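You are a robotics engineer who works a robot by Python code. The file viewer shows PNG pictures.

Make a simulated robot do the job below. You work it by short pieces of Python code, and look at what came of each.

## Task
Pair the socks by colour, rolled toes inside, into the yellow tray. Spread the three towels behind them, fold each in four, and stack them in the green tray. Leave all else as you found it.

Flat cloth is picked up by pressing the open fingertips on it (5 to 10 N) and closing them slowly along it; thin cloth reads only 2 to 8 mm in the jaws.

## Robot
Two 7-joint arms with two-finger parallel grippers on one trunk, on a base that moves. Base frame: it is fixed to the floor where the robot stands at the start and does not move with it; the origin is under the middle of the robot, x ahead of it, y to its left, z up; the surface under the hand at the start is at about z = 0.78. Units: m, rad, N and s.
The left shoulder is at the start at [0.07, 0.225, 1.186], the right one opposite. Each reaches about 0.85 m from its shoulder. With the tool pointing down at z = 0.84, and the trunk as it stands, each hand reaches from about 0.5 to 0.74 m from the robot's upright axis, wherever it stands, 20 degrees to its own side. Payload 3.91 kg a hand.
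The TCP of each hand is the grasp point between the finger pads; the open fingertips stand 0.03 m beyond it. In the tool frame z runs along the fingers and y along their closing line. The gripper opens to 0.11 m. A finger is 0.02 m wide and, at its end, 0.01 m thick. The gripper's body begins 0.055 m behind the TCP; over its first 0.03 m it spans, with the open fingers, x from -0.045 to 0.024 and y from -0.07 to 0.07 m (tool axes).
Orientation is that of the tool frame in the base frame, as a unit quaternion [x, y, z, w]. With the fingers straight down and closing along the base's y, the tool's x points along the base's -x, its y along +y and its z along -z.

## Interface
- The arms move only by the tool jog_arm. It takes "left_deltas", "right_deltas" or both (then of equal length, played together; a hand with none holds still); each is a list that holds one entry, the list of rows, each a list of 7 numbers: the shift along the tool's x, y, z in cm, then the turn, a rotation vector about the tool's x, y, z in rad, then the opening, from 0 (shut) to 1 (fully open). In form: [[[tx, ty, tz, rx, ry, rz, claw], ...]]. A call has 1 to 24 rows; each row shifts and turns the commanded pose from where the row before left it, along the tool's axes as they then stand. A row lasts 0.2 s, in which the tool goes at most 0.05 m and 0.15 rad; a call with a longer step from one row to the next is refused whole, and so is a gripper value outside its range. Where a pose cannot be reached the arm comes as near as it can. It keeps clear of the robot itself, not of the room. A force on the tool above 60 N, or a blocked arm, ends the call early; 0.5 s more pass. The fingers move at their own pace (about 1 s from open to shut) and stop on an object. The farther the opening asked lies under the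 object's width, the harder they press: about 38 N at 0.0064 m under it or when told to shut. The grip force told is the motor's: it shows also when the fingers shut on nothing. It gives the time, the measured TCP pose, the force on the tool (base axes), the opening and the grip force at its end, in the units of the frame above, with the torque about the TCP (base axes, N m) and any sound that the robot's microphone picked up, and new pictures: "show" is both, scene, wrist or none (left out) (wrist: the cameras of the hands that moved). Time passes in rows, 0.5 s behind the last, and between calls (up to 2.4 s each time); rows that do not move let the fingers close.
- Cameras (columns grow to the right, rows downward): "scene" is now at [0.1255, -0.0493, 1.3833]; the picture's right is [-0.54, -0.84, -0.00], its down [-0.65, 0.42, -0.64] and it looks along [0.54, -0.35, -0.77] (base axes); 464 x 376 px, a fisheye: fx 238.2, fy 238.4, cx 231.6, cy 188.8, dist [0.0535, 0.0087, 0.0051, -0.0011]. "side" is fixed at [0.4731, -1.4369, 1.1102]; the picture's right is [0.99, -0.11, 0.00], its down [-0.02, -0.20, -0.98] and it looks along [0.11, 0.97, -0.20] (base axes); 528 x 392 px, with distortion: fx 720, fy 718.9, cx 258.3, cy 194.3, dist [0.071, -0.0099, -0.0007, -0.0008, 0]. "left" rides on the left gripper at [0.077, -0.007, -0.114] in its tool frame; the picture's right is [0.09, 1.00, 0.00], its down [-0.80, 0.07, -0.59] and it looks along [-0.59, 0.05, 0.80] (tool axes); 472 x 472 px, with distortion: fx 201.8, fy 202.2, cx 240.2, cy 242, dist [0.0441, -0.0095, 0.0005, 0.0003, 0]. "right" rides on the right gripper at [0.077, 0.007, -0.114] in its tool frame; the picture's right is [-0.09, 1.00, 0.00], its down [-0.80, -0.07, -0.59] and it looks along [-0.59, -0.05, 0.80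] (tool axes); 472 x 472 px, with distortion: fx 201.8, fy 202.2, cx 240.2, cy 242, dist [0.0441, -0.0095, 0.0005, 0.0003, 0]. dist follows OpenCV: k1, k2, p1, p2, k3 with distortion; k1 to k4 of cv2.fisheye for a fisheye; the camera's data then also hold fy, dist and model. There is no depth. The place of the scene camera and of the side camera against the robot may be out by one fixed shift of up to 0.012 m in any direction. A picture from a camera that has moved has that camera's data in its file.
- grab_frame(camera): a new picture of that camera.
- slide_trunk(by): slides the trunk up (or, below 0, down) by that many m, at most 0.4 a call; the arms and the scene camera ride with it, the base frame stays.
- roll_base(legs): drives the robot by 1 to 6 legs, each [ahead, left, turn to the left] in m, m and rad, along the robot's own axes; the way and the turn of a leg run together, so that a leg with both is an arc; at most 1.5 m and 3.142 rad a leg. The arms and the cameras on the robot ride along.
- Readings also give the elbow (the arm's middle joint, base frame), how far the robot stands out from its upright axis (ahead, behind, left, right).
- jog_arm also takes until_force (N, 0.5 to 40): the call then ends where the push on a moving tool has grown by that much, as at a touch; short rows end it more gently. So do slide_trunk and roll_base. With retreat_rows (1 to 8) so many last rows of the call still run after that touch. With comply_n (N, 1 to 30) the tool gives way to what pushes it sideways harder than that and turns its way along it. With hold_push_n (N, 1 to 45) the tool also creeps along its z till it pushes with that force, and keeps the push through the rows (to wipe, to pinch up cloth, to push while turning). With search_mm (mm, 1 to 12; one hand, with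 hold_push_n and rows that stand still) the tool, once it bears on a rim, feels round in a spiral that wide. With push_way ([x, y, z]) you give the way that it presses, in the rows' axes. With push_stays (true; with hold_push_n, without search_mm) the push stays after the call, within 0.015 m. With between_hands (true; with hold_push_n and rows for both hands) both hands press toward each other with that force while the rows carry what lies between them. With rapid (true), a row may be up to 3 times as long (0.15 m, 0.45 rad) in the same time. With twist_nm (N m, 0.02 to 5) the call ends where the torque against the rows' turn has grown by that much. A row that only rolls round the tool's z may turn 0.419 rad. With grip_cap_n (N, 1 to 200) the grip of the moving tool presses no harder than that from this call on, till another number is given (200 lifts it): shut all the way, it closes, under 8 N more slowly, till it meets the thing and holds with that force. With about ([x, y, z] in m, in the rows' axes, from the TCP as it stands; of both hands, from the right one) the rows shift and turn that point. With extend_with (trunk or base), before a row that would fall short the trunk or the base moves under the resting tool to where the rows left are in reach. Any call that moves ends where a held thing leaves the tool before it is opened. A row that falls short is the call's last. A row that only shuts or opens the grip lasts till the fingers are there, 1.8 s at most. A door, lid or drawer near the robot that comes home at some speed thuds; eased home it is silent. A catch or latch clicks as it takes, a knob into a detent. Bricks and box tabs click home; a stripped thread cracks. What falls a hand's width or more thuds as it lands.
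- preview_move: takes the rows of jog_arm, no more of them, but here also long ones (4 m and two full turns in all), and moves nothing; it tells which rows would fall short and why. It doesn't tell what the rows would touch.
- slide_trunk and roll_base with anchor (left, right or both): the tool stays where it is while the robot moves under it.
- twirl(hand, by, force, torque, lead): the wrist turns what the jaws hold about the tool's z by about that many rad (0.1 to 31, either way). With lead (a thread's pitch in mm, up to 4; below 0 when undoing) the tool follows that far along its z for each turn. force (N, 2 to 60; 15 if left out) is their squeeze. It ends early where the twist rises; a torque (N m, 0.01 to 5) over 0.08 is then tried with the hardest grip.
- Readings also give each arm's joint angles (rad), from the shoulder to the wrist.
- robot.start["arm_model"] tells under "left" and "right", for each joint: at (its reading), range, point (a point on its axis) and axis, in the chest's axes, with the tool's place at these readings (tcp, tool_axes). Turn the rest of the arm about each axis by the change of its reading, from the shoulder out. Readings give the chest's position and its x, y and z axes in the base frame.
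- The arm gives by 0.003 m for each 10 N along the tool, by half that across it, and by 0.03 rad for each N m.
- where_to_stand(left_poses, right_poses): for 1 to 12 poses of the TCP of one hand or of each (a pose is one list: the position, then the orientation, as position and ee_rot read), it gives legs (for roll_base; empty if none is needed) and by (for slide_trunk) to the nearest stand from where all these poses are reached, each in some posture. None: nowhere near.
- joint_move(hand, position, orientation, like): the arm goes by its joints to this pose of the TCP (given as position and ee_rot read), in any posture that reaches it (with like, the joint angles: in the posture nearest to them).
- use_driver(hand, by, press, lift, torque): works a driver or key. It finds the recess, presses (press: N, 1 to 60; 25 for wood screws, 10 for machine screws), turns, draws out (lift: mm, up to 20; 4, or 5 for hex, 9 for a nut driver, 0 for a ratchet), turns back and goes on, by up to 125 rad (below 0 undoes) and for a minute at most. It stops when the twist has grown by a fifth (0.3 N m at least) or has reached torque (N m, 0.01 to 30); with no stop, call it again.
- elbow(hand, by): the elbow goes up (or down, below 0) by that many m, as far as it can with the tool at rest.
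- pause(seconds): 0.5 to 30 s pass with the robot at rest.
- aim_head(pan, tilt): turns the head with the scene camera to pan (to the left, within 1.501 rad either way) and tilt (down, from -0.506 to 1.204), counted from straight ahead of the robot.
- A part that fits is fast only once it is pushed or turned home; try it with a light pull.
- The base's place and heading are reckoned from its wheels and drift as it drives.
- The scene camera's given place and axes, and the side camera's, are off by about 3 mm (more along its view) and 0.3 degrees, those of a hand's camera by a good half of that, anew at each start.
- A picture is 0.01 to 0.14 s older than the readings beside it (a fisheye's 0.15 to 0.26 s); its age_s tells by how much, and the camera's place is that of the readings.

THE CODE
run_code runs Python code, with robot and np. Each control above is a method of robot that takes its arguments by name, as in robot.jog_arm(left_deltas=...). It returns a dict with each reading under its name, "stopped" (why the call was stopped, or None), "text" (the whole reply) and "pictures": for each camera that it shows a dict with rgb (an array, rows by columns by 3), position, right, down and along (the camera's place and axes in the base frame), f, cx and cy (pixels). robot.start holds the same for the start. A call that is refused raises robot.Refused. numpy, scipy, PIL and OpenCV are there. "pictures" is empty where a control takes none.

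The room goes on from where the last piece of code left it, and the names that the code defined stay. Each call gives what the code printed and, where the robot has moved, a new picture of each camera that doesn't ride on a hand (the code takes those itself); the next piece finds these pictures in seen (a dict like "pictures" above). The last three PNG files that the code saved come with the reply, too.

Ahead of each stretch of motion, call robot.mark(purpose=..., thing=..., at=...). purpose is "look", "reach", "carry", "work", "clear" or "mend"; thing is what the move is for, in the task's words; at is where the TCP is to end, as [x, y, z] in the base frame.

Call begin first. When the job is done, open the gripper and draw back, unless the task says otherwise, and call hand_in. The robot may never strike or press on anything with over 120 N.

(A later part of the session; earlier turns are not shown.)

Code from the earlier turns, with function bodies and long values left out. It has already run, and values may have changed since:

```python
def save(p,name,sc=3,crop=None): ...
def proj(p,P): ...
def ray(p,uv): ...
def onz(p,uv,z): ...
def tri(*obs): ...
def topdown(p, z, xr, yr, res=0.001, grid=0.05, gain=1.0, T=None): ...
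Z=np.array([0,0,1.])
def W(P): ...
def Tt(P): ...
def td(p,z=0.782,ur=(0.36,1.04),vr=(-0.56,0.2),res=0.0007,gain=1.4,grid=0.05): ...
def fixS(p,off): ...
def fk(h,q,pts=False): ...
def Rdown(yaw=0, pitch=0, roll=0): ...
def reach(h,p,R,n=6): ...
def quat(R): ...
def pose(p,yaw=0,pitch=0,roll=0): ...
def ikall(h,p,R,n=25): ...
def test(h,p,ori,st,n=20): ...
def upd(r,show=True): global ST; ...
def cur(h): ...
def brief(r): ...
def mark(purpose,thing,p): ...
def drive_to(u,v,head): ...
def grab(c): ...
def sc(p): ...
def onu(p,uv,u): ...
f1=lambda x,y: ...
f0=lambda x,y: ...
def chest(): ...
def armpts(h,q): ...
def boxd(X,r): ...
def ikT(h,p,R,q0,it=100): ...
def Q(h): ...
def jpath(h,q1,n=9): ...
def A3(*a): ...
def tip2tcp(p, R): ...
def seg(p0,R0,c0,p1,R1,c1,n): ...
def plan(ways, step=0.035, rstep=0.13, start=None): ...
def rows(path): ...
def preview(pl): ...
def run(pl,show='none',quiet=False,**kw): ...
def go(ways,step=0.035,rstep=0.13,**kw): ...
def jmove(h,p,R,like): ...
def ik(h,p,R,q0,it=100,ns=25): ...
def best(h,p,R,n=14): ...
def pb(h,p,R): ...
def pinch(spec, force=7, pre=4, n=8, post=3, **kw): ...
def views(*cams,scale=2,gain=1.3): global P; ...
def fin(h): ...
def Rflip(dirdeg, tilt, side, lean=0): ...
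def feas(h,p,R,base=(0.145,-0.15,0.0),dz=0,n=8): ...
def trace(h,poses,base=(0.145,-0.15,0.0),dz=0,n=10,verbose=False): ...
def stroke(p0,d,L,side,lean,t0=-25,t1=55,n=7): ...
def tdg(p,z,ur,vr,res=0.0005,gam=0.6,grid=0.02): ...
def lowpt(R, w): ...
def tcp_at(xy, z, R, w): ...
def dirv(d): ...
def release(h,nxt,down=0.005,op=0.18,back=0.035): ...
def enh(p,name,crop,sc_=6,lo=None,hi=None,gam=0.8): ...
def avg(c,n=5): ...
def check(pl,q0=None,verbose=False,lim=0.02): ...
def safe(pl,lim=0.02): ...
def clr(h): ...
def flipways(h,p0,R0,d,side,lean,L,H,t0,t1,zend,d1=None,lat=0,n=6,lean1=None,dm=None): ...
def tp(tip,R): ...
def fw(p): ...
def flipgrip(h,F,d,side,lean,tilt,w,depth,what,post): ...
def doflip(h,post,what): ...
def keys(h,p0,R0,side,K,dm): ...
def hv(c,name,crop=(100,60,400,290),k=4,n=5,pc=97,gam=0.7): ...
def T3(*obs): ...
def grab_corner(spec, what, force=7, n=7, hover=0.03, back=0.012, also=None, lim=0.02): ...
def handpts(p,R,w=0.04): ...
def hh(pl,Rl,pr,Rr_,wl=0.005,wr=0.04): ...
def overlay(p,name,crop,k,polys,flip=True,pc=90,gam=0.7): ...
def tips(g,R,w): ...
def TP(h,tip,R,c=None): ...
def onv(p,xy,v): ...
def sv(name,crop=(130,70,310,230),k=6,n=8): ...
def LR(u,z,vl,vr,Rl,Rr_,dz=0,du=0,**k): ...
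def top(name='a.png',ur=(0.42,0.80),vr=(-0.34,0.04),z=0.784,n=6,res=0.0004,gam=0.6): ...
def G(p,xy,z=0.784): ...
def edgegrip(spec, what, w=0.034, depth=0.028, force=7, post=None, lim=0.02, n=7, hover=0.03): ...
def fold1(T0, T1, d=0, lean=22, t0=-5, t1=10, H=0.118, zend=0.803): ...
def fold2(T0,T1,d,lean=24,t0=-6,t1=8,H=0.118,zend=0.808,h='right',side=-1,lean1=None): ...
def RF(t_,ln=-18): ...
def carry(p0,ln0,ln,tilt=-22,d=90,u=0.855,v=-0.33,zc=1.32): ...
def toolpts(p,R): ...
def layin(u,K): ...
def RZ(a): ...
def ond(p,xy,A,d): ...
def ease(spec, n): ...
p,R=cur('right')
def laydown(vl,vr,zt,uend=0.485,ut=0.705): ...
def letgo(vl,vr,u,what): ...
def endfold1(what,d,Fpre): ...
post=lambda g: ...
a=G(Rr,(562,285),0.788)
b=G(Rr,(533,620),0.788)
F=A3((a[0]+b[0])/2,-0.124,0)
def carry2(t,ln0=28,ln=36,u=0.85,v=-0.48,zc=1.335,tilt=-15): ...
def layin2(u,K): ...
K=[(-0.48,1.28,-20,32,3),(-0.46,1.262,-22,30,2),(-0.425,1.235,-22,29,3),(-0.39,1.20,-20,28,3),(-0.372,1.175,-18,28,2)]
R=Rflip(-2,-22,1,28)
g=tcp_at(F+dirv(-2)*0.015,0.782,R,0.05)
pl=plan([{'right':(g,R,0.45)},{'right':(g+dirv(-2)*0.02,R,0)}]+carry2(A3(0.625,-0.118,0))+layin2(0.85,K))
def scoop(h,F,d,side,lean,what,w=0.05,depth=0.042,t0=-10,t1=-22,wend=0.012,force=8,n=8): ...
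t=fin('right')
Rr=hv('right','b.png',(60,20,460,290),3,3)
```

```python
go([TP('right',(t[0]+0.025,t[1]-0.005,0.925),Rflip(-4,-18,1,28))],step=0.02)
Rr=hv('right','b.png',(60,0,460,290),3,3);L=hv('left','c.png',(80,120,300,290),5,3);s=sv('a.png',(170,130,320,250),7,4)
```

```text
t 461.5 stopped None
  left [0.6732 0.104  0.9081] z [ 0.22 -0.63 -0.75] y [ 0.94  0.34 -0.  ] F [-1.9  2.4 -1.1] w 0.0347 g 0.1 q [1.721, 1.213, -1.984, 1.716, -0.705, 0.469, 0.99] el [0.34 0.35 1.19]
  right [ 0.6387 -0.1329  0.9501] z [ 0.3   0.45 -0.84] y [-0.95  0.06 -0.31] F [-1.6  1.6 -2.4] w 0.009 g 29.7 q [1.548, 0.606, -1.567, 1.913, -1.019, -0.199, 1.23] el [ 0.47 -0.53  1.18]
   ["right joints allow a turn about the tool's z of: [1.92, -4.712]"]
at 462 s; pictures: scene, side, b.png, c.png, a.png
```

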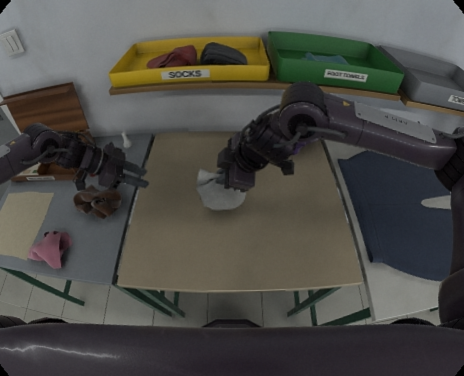

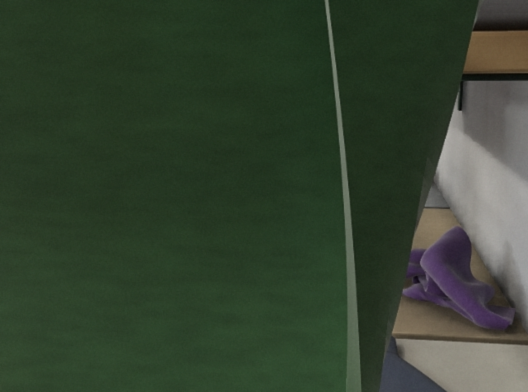

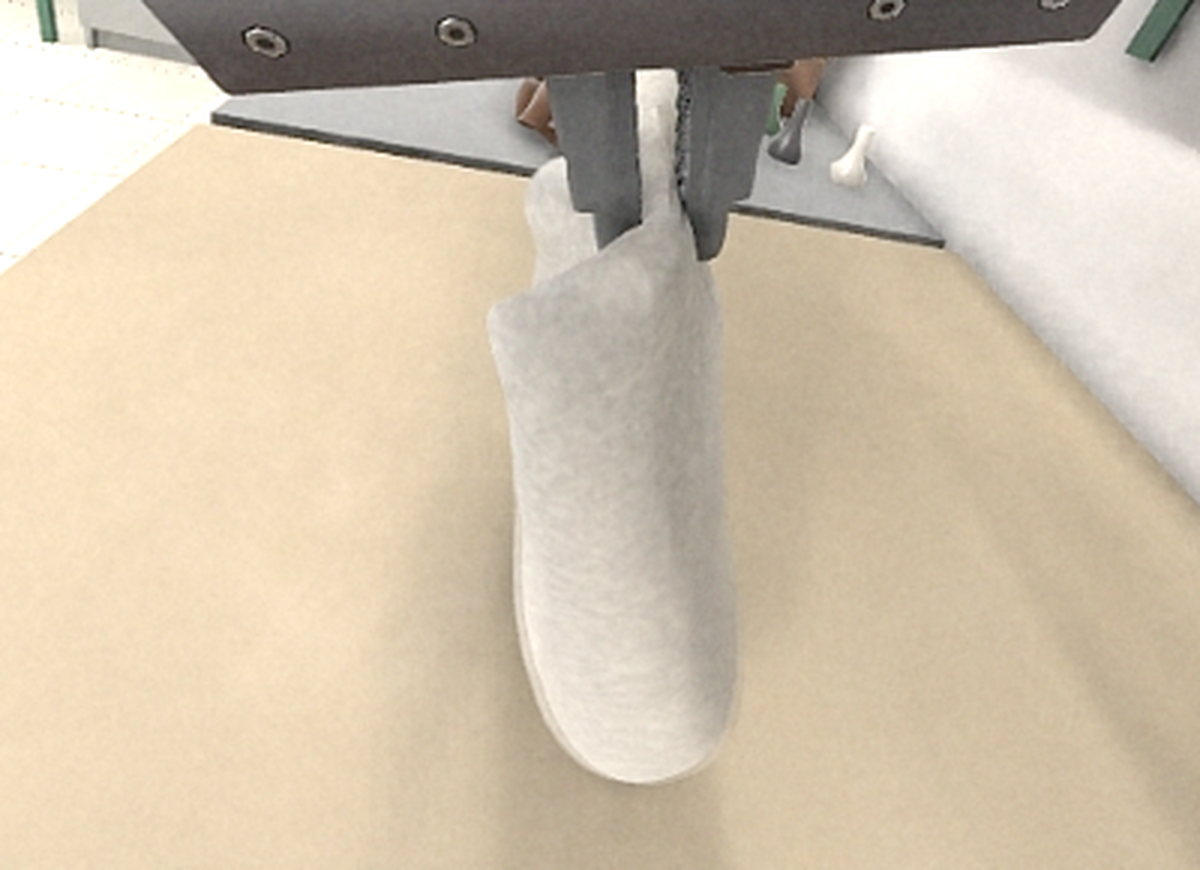

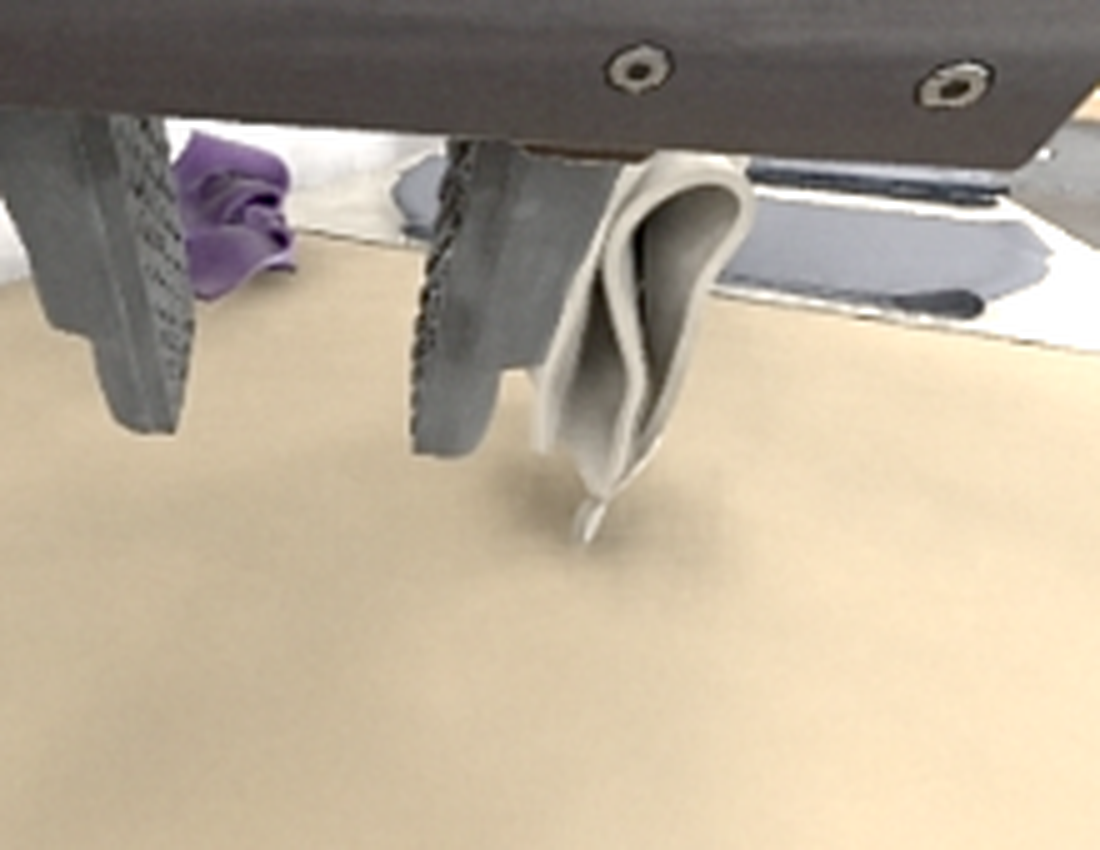

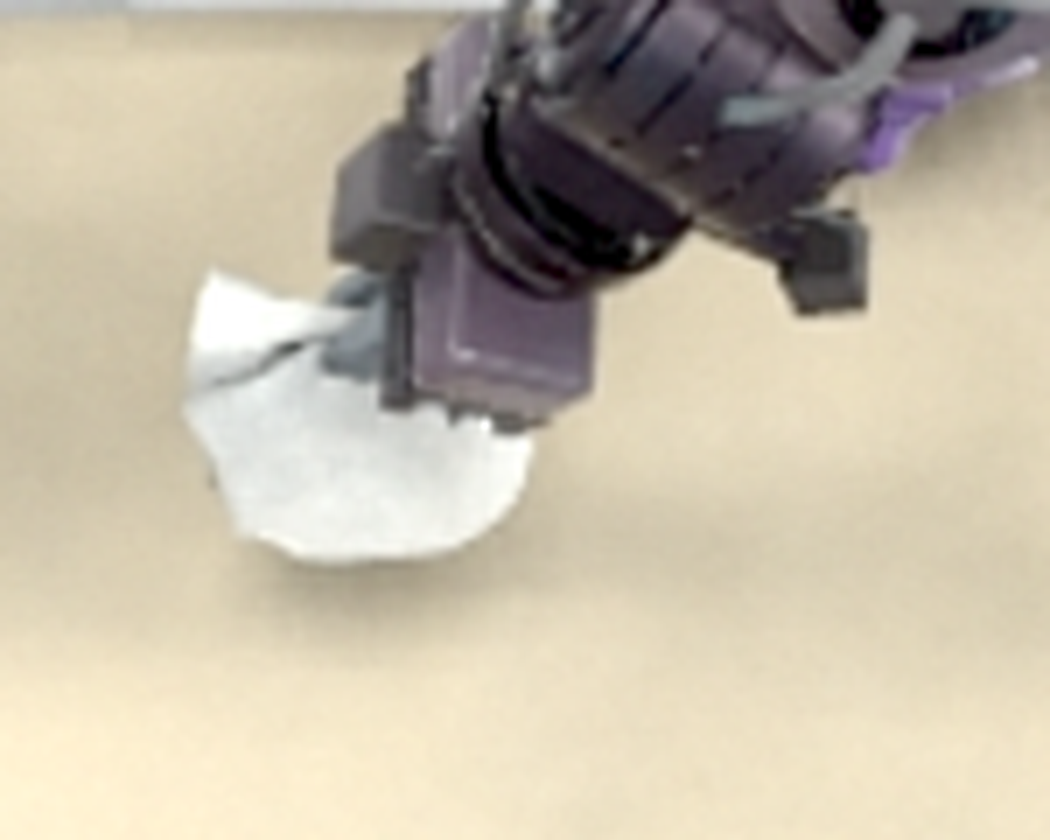

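```python
CW=carry2(t,u=0.848,v=-0.485,zc=1.335)[2:]
CW[-1]=TP('right',(0.848,-0.485,1.31),Rflip(-90,-18,1,34))
pl=plan(CW,step=0.03)
if safe(pl): run(pl)
s=sv('a.png',(260,0,440,110),7,4);Rr=hv('right','b.png',(20,0,460,290),3,3)
```

```text
right 25 rows ikerr 0.0002 margin (0.06, 5) qend [ 2.38  0.18 -2.45  0.52 -1.39  0.58  1.7 ] {}
preview: every row is in reach
t 469.8 stopped None
  left [0.6729 0.1036 0.9083] z [ 0.22 -0.63 -0.75] y [ 0.94  0.34 -0.  ] F [-0.9  2.  -1.7] w 0.0347 g 0.1 q [1.721, 1.215, -1.984, 1.717, -0.705, 0.469, 0.99] el [0.34 0.35 1.19]
  right [ 0.8322 -0.4801  1.3305] z [ 0.55 -0.26 -0.79] y [ 0.01  0.95 -0.3 ] F [-0.8  0.6  0.6] w 0.0077 g 25.4 q [2.424, 0.187, -2.505, 0.6, -1.346, 0.62, 1.768] el [ 0.42 -0.42  1.4 ]
   ["right joints allow a turn about the tool's z of: [1.396, -4.712]"]
at 470 s; pictures: scene, side, a.png, b.png
```

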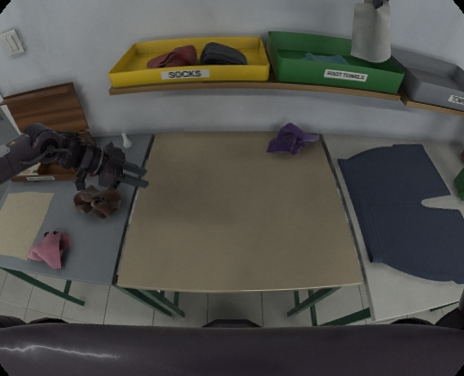

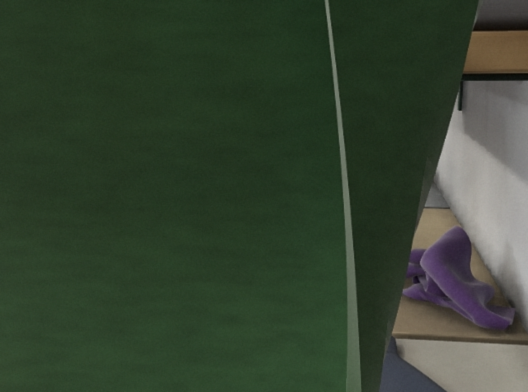

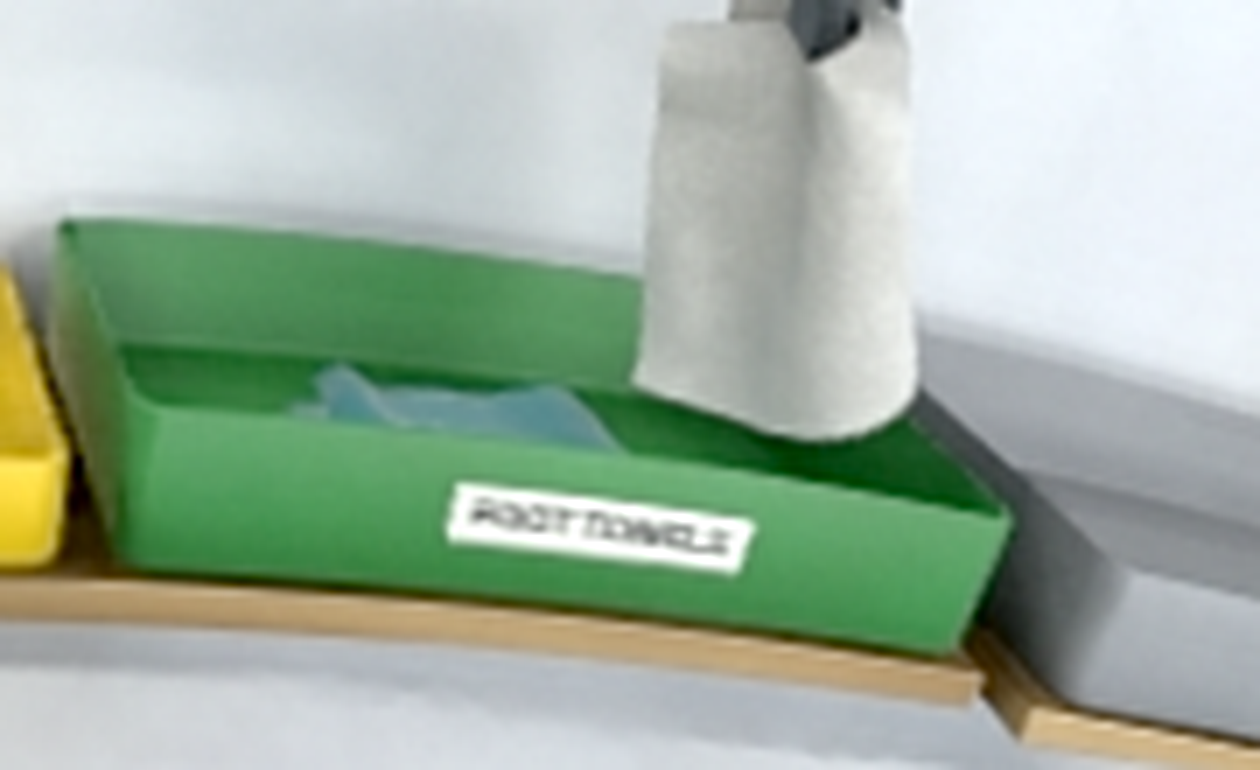

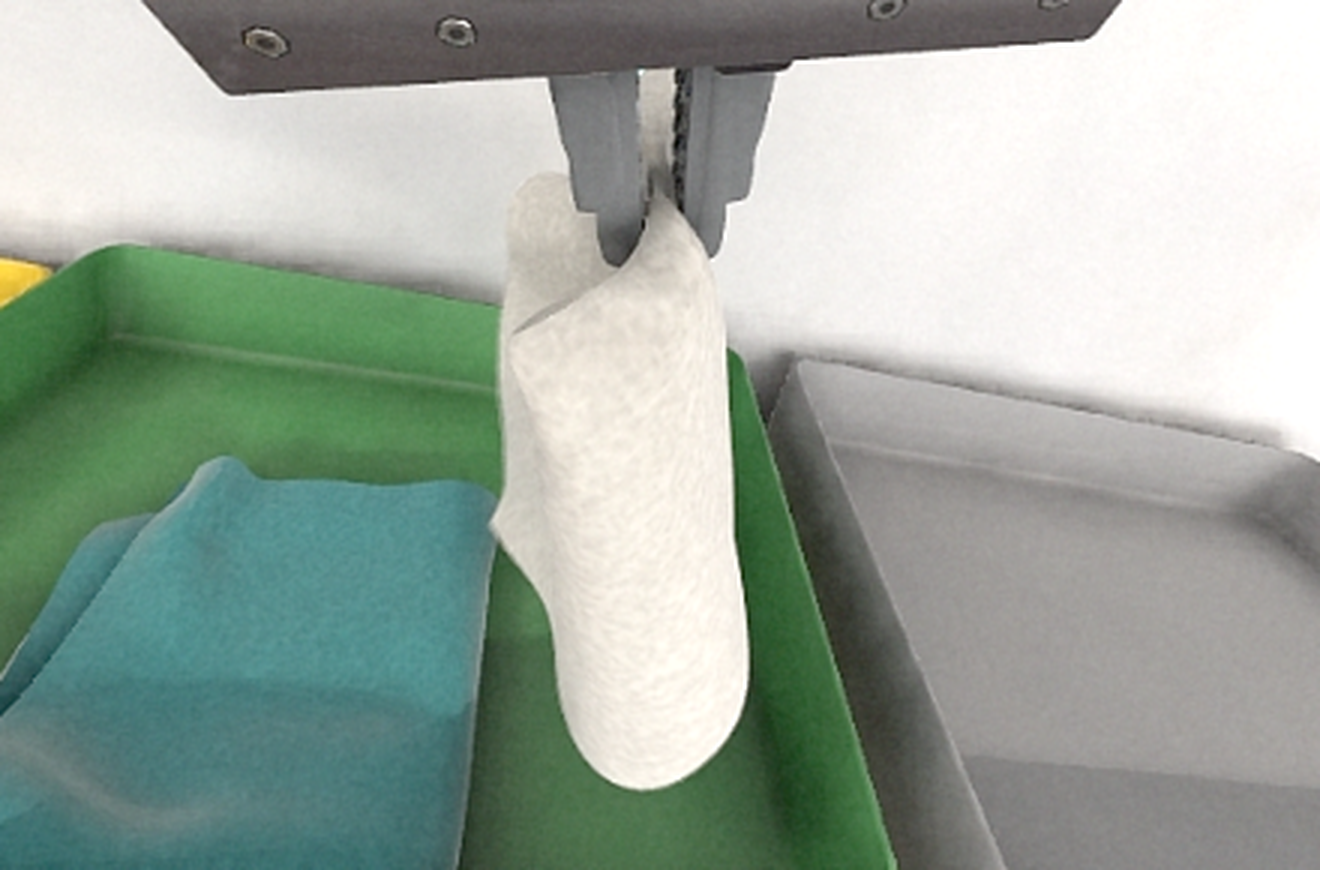

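```python
print(T3((s,(830,438)),(Rr,(640,788))),T3((s,(636,385)),(Rr,(492,525))),'teal',T3((s,(555,388)),(Rr,(480,485))),T3((s,(338,366)),(Rr,(222,458))),fin('right'))
K=[(-0.478,1.272,-20,31,3),(-0.455,1.256,-22,30,2),(-0.42,1.232,-22,29,3),(-0.38,1.20,-20,28,3),(-0.362,1.178,-18,28,2)]
pl=plan(layin2(0.848,K),step=0.025);print(safe(pl,0.012))
```

```text
(array([ 0.7978, -0.5096,  1.1856]), array([0.003, 0.003])) (array([ 0.8718, -0.4652,  1.168 ]), array([0.0005, 0.0005])) teal (array([ 0.9099, -0.4547,  1.146 ]), array([0.0036, 0.0036])) (array([ 0.9042, -0.3583,  1.1484]), array([0.0006, 0.0006])) [ 0.84883348 -0.48783351  1.30672561]
right 13 rows ikerr 0.0002 margin (0.09, 5) qend [ 2.32  0.14 -2.34  0.95 -1.31  0.42  2.18] {'gfront': 0.035, 'gleft': 0.032}
preview: every row is in reach
True
at 470 s; pictures: scene, side
```

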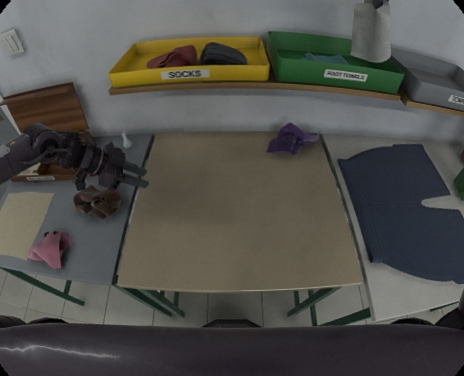

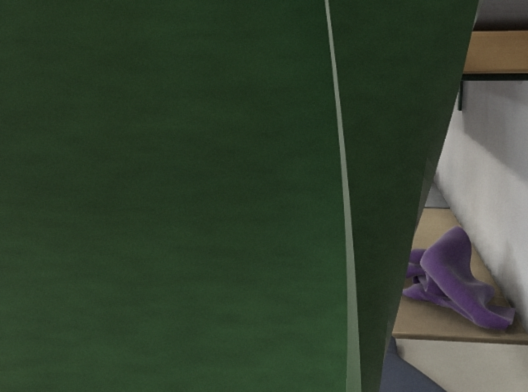

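```python
print('lower loop far end',T3((s,(668,25)),(Rr,(535,178))))
s2=sv('a.png',(340,0,410,75),14,10);R2=hv('right','b.png',(195,20,320,250),4.5,8,pc=100,gam=1.3)
```

```text
lower loop far end (array([ 0.8919, -0.4519,  1.2975]), array([0.0015, 0.0015]))
at 470 s; pictures: a.png, b.png
```

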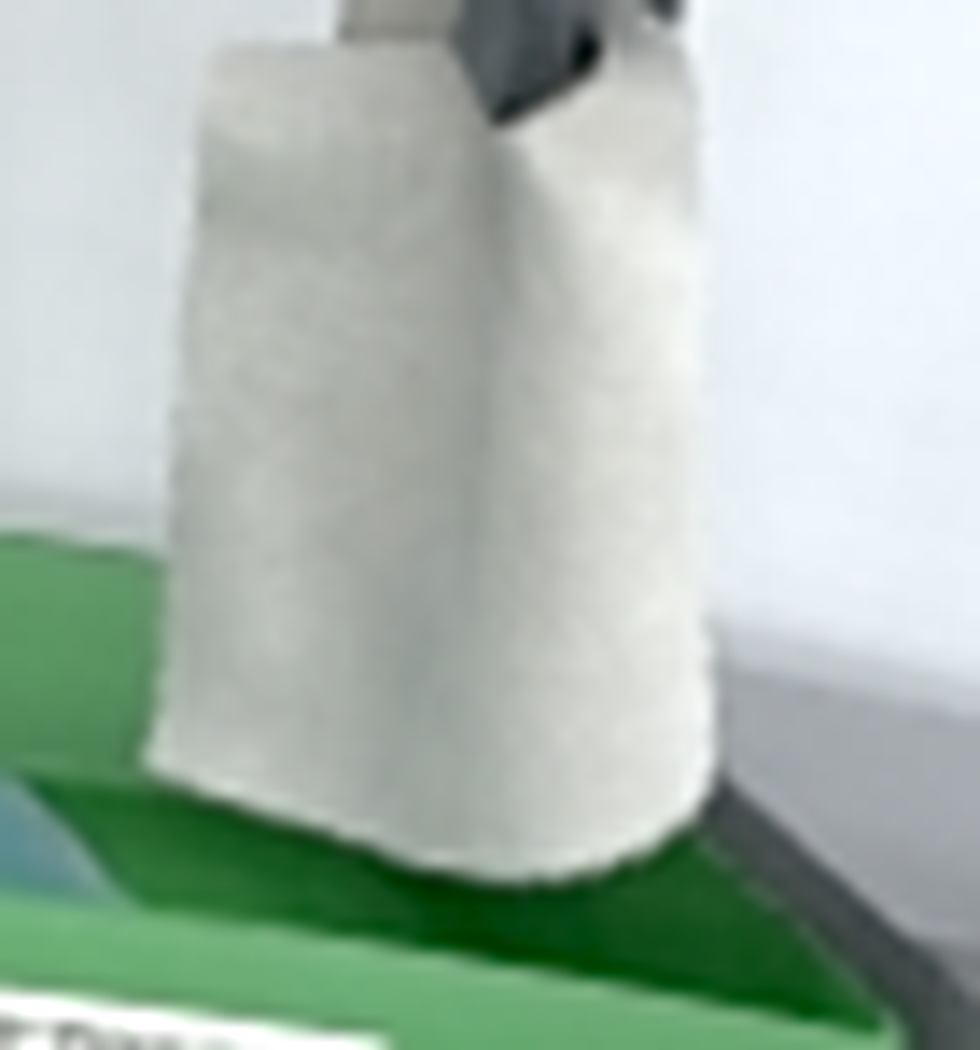

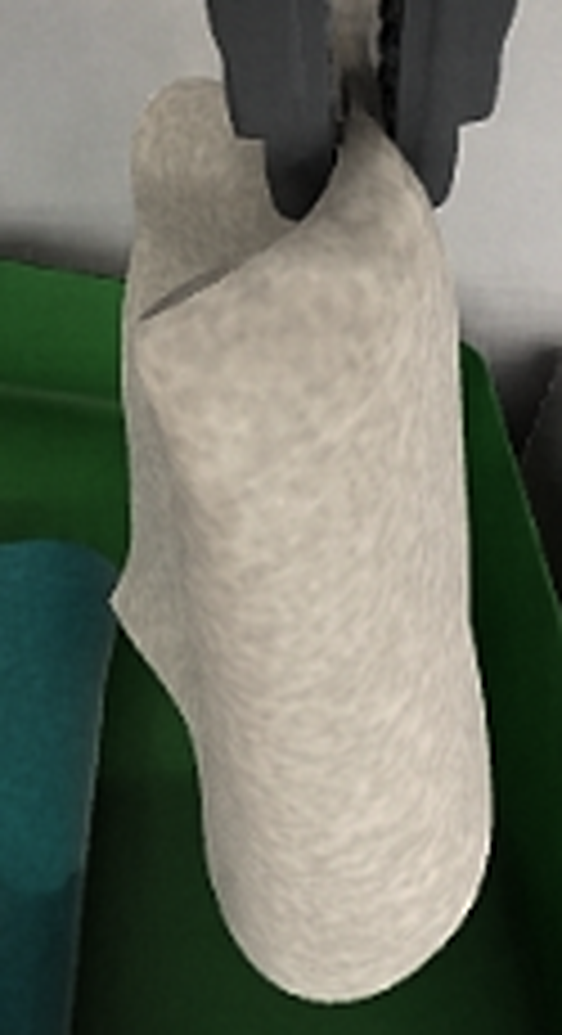

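```python
import inspect
print(cur('right'), fin('right'))
print(cur('left'), fin('left'))
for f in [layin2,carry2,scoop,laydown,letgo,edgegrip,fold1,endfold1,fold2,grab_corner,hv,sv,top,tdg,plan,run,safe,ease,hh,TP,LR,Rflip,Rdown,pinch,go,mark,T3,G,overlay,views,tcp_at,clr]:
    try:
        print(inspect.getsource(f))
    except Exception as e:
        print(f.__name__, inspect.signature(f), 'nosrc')
```

```text
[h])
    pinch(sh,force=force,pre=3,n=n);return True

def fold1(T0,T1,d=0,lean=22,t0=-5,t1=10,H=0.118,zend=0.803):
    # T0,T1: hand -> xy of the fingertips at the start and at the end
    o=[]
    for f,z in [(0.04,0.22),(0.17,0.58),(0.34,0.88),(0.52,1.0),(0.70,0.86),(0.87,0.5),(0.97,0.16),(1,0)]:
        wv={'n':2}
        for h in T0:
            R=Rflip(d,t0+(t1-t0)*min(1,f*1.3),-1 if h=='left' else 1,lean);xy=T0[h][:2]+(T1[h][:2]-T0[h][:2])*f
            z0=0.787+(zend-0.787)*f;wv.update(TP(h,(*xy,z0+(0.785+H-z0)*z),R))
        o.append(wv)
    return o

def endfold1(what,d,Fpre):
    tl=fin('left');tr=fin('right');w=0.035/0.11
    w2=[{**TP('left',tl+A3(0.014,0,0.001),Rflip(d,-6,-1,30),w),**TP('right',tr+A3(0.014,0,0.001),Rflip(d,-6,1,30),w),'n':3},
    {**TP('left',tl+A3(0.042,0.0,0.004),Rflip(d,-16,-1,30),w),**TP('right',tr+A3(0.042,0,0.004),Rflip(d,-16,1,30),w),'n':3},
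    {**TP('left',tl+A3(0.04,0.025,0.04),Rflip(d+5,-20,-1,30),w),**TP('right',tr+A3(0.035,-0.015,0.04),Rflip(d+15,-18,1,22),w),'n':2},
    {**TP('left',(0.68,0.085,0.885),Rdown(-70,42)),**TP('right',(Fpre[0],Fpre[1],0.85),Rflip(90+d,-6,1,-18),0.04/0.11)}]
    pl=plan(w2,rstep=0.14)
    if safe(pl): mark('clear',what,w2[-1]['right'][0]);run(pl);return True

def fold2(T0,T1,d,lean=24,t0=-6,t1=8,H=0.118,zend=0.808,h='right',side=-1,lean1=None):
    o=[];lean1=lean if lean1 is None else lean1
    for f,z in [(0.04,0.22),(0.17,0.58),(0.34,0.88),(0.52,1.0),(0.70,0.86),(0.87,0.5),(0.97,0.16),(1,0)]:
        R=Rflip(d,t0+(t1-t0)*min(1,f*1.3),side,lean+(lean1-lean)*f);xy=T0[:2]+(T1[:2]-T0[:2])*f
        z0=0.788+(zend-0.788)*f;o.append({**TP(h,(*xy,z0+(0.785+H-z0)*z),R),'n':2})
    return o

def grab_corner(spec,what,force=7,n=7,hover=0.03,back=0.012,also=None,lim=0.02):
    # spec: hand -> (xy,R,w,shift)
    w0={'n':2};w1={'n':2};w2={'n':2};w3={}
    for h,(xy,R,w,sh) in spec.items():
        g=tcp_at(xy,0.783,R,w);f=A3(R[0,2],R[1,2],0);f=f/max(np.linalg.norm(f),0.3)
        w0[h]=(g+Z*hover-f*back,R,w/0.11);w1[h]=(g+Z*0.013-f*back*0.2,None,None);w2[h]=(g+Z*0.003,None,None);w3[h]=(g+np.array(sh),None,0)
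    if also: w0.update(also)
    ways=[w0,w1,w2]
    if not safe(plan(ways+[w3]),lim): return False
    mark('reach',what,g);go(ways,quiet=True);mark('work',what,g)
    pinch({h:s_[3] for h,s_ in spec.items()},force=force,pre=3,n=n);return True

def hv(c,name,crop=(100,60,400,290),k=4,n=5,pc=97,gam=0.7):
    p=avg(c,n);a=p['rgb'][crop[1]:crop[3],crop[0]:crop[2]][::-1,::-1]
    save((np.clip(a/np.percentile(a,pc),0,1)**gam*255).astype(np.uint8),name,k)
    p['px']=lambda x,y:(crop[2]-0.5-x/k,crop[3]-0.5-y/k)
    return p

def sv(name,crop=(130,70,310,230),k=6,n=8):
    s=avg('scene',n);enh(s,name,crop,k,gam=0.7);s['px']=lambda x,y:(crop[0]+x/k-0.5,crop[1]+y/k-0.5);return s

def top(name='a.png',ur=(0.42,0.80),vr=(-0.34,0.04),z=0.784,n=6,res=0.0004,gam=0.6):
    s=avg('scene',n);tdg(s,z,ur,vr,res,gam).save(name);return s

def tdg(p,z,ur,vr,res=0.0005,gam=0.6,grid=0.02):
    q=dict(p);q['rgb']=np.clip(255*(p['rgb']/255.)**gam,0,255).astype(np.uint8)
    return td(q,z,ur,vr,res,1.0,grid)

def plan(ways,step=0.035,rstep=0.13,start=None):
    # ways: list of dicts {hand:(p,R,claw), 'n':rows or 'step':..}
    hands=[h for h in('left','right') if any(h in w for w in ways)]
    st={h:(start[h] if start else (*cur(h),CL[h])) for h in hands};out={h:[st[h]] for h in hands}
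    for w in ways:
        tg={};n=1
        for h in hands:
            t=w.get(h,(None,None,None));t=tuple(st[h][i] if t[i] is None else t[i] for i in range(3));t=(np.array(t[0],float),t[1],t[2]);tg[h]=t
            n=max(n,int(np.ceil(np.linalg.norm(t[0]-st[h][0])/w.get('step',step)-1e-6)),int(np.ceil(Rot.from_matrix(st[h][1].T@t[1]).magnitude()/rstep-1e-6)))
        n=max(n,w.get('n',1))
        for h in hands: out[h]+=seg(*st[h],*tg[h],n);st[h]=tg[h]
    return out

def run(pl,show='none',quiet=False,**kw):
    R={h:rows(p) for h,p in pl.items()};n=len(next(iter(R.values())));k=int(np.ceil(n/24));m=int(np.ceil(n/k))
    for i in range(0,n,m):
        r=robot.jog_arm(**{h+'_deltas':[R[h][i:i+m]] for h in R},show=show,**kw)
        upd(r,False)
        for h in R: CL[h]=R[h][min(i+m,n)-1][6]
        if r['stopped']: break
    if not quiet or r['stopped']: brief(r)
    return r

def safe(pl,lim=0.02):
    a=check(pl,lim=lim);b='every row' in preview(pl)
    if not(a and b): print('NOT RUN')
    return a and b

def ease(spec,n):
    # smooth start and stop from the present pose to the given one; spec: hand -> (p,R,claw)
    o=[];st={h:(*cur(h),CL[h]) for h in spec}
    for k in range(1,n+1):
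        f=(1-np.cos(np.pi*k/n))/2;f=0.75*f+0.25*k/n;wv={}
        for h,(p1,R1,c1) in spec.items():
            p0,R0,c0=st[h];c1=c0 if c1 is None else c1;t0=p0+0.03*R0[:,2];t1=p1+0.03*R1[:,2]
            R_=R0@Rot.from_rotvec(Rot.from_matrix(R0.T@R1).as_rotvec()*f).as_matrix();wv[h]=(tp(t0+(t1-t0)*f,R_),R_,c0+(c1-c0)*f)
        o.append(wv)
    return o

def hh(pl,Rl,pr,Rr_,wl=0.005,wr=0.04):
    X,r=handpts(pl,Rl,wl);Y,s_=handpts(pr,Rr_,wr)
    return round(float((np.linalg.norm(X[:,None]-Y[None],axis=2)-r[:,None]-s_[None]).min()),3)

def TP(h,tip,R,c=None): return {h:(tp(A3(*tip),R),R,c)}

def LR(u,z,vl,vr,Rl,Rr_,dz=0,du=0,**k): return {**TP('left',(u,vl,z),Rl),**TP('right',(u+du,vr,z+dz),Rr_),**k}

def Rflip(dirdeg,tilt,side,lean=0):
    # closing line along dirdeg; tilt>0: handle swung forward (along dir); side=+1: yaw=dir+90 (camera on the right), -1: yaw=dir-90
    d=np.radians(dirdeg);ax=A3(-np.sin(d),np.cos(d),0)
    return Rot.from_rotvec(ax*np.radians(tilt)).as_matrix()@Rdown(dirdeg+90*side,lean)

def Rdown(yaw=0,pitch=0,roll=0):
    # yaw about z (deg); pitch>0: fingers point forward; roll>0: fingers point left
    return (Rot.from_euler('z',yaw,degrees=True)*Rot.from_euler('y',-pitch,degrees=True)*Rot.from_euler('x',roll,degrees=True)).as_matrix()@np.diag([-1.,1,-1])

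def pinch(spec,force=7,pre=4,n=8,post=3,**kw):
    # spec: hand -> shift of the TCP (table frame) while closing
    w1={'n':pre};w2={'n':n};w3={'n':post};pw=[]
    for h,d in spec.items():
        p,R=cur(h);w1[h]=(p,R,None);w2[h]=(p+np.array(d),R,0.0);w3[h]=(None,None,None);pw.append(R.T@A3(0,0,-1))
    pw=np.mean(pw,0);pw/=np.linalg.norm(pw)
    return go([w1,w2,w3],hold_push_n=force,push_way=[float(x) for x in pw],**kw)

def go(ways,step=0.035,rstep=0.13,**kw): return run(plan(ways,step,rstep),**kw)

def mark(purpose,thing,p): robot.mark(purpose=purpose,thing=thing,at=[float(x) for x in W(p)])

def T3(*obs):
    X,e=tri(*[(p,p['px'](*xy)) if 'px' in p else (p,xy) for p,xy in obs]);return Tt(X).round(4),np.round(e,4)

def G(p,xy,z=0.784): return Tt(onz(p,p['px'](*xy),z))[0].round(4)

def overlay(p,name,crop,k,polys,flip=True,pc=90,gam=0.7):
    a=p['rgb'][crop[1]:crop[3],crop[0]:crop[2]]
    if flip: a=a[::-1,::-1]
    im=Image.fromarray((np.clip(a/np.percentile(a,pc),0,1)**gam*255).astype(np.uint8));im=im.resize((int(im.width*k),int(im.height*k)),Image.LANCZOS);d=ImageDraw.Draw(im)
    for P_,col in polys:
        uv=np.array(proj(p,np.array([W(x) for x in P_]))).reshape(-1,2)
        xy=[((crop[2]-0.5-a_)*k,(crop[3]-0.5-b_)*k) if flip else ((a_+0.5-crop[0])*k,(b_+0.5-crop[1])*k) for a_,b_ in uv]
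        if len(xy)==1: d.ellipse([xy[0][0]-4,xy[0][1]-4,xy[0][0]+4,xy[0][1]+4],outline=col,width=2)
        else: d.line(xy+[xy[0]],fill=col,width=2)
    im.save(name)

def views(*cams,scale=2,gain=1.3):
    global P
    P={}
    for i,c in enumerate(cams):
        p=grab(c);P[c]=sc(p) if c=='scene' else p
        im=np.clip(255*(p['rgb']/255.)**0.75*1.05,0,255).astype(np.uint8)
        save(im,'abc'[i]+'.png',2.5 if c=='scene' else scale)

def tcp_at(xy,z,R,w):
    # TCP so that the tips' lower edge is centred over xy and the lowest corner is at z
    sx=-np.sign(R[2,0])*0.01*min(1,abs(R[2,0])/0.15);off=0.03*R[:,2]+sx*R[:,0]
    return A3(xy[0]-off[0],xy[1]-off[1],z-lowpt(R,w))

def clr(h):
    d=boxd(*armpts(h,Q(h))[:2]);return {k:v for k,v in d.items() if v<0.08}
at 470 s; pictures: none, as the robot has not moved
```

```python
print(cur('right'), fin('right'))
print(cur('left'), fin('left'))
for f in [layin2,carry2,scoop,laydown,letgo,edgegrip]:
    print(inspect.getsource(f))
s=sv('a.png',(60,20,400,260),3)
p=avg('side',5);save(p['rgb'],'b.png',2)
r=hv('right','c.png',(0,0,472,472),2)
```

```text
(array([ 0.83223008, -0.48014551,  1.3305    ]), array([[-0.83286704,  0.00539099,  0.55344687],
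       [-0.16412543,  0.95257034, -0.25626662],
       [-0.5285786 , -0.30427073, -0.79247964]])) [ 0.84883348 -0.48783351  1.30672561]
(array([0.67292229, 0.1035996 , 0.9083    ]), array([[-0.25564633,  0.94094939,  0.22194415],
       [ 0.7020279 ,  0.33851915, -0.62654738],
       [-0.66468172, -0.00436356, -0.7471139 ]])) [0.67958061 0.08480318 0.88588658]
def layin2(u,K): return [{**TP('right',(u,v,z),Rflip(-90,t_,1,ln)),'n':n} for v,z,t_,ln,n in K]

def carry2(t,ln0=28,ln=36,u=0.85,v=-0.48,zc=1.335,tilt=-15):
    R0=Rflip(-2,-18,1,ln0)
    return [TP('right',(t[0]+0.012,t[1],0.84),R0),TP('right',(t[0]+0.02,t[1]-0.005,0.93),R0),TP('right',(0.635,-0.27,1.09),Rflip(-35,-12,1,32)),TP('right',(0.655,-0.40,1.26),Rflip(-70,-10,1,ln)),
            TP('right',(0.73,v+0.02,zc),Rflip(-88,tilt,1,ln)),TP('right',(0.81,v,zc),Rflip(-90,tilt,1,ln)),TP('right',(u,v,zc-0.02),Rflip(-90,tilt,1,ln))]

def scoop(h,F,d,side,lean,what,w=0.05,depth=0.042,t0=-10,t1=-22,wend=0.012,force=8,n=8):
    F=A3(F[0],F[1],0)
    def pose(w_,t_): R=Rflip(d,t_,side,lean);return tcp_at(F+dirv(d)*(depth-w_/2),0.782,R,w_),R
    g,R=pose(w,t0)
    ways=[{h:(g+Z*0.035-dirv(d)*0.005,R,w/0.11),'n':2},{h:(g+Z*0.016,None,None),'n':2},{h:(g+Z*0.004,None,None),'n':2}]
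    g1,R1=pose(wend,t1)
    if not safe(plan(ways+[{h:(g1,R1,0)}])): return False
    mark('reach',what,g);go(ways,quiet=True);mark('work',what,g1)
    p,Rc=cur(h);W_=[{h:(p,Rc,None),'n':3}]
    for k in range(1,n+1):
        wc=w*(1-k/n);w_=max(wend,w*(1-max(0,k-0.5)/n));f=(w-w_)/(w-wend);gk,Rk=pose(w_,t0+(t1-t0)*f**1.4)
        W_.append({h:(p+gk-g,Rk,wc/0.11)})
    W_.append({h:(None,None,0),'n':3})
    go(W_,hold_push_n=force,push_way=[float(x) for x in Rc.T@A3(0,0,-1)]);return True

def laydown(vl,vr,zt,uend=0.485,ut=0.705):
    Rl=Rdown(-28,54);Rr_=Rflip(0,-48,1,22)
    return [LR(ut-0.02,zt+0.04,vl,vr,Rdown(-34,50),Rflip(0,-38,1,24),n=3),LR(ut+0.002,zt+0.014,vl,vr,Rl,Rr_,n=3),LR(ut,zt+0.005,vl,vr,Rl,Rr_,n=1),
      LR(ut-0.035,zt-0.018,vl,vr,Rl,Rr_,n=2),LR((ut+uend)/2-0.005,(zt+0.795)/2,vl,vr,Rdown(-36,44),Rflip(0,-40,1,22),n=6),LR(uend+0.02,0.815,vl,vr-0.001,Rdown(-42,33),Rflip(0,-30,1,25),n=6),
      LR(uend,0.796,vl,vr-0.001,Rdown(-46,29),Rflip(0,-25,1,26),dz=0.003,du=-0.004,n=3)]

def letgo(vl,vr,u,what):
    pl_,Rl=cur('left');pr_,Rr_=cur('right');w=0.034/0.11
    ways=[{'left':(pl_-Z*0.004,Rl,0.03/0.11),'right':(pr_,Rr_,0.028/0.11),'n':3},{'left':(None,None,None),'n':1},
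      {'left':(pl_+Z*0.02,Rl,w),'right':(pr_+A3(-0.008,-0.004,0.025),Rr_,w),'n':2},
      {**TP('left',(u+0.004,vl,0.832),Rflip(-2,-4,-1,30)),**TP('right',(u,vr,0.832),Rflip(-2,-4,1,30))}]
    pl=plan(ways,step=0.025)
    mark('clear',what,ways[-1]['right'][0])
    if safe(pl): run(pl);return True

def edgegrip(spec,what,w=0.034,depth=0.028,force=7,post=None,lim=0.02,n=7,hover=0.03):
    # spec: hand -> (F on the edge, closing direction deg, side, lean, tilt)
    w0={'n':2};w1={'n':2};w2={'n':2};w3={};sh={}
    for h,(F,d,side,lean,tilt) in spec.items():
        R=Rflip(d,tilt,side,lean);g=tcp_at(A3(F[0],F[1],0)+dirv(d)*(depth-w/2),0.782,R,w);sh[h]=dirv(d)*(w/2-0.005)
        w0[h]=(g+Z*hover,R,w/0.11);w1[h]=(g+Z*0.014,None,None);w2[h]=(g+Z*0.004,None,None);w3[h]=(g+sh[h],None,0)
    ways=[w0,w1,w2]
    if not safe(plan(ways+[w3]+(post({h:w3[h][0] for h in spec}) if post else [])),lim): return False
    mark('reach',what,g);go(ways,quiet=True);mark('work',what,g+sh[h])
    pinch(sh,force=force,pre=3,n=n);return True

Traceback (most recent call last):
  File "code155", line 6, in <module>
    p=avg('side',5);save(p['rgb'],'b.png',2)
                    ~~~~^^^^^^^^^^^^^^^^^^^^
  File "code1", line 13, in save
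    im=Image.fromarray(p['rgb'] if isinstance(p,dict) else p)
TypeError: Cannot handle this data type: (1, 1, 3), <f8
at 470 s; pictures: a.png
```

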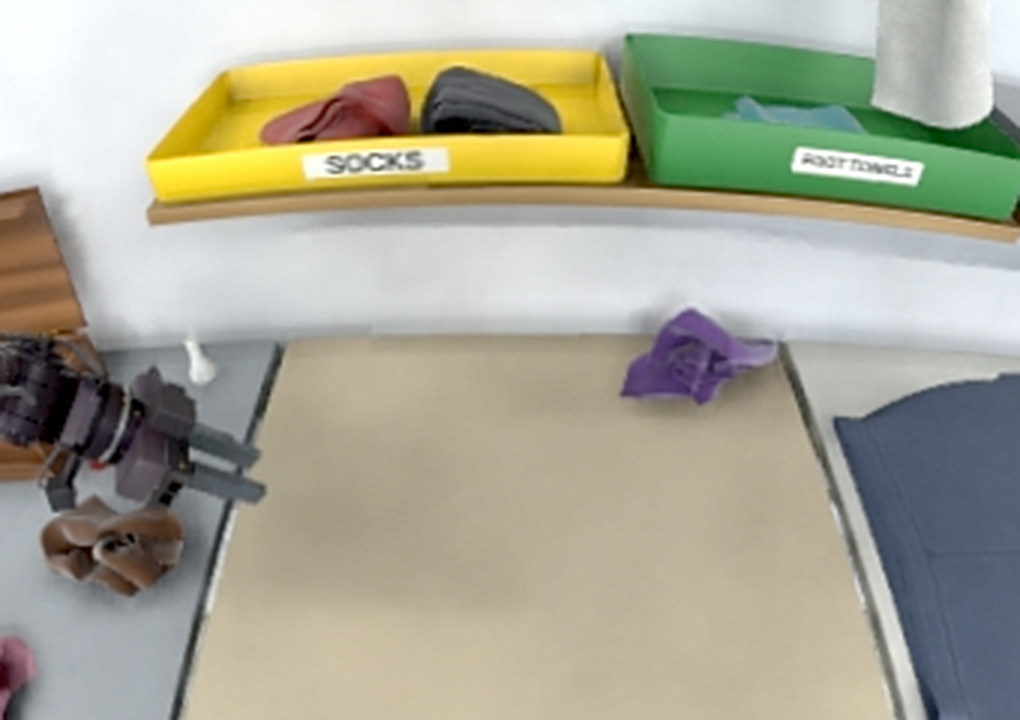

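```python
s=sv('a.png',(240,0,440,120),5)
p=avg('side',5);save(p['rgb'].astype(np.uint8),'b.png',2)
r=hv('right','c.png',(0,0,472,472),2)
K=[(-0.492,1.280,-20,31,3),(-0.468,1.260,-22,30,2),(-0.425,1.233,-22,29,3),(-0.382,1.201,-20,28,3),(-0.358,1.179,-18,28,2)]
pl=plan(layin2(0.848,K),step=0.025);print(safe(pl),len(pl['right']))
```

```text
right 13 rows ikerr 0.0002 margin (0.09, 3) qend [ 2.33  0.12 -2.35  0.94 -1.3   0.44  2.19] {'gfront': 0.035, 'gleft': 0.032}
preview: every row is in reach
True 14
at 470 s; pictures: scene, side, a.png, b.png, c.png
```

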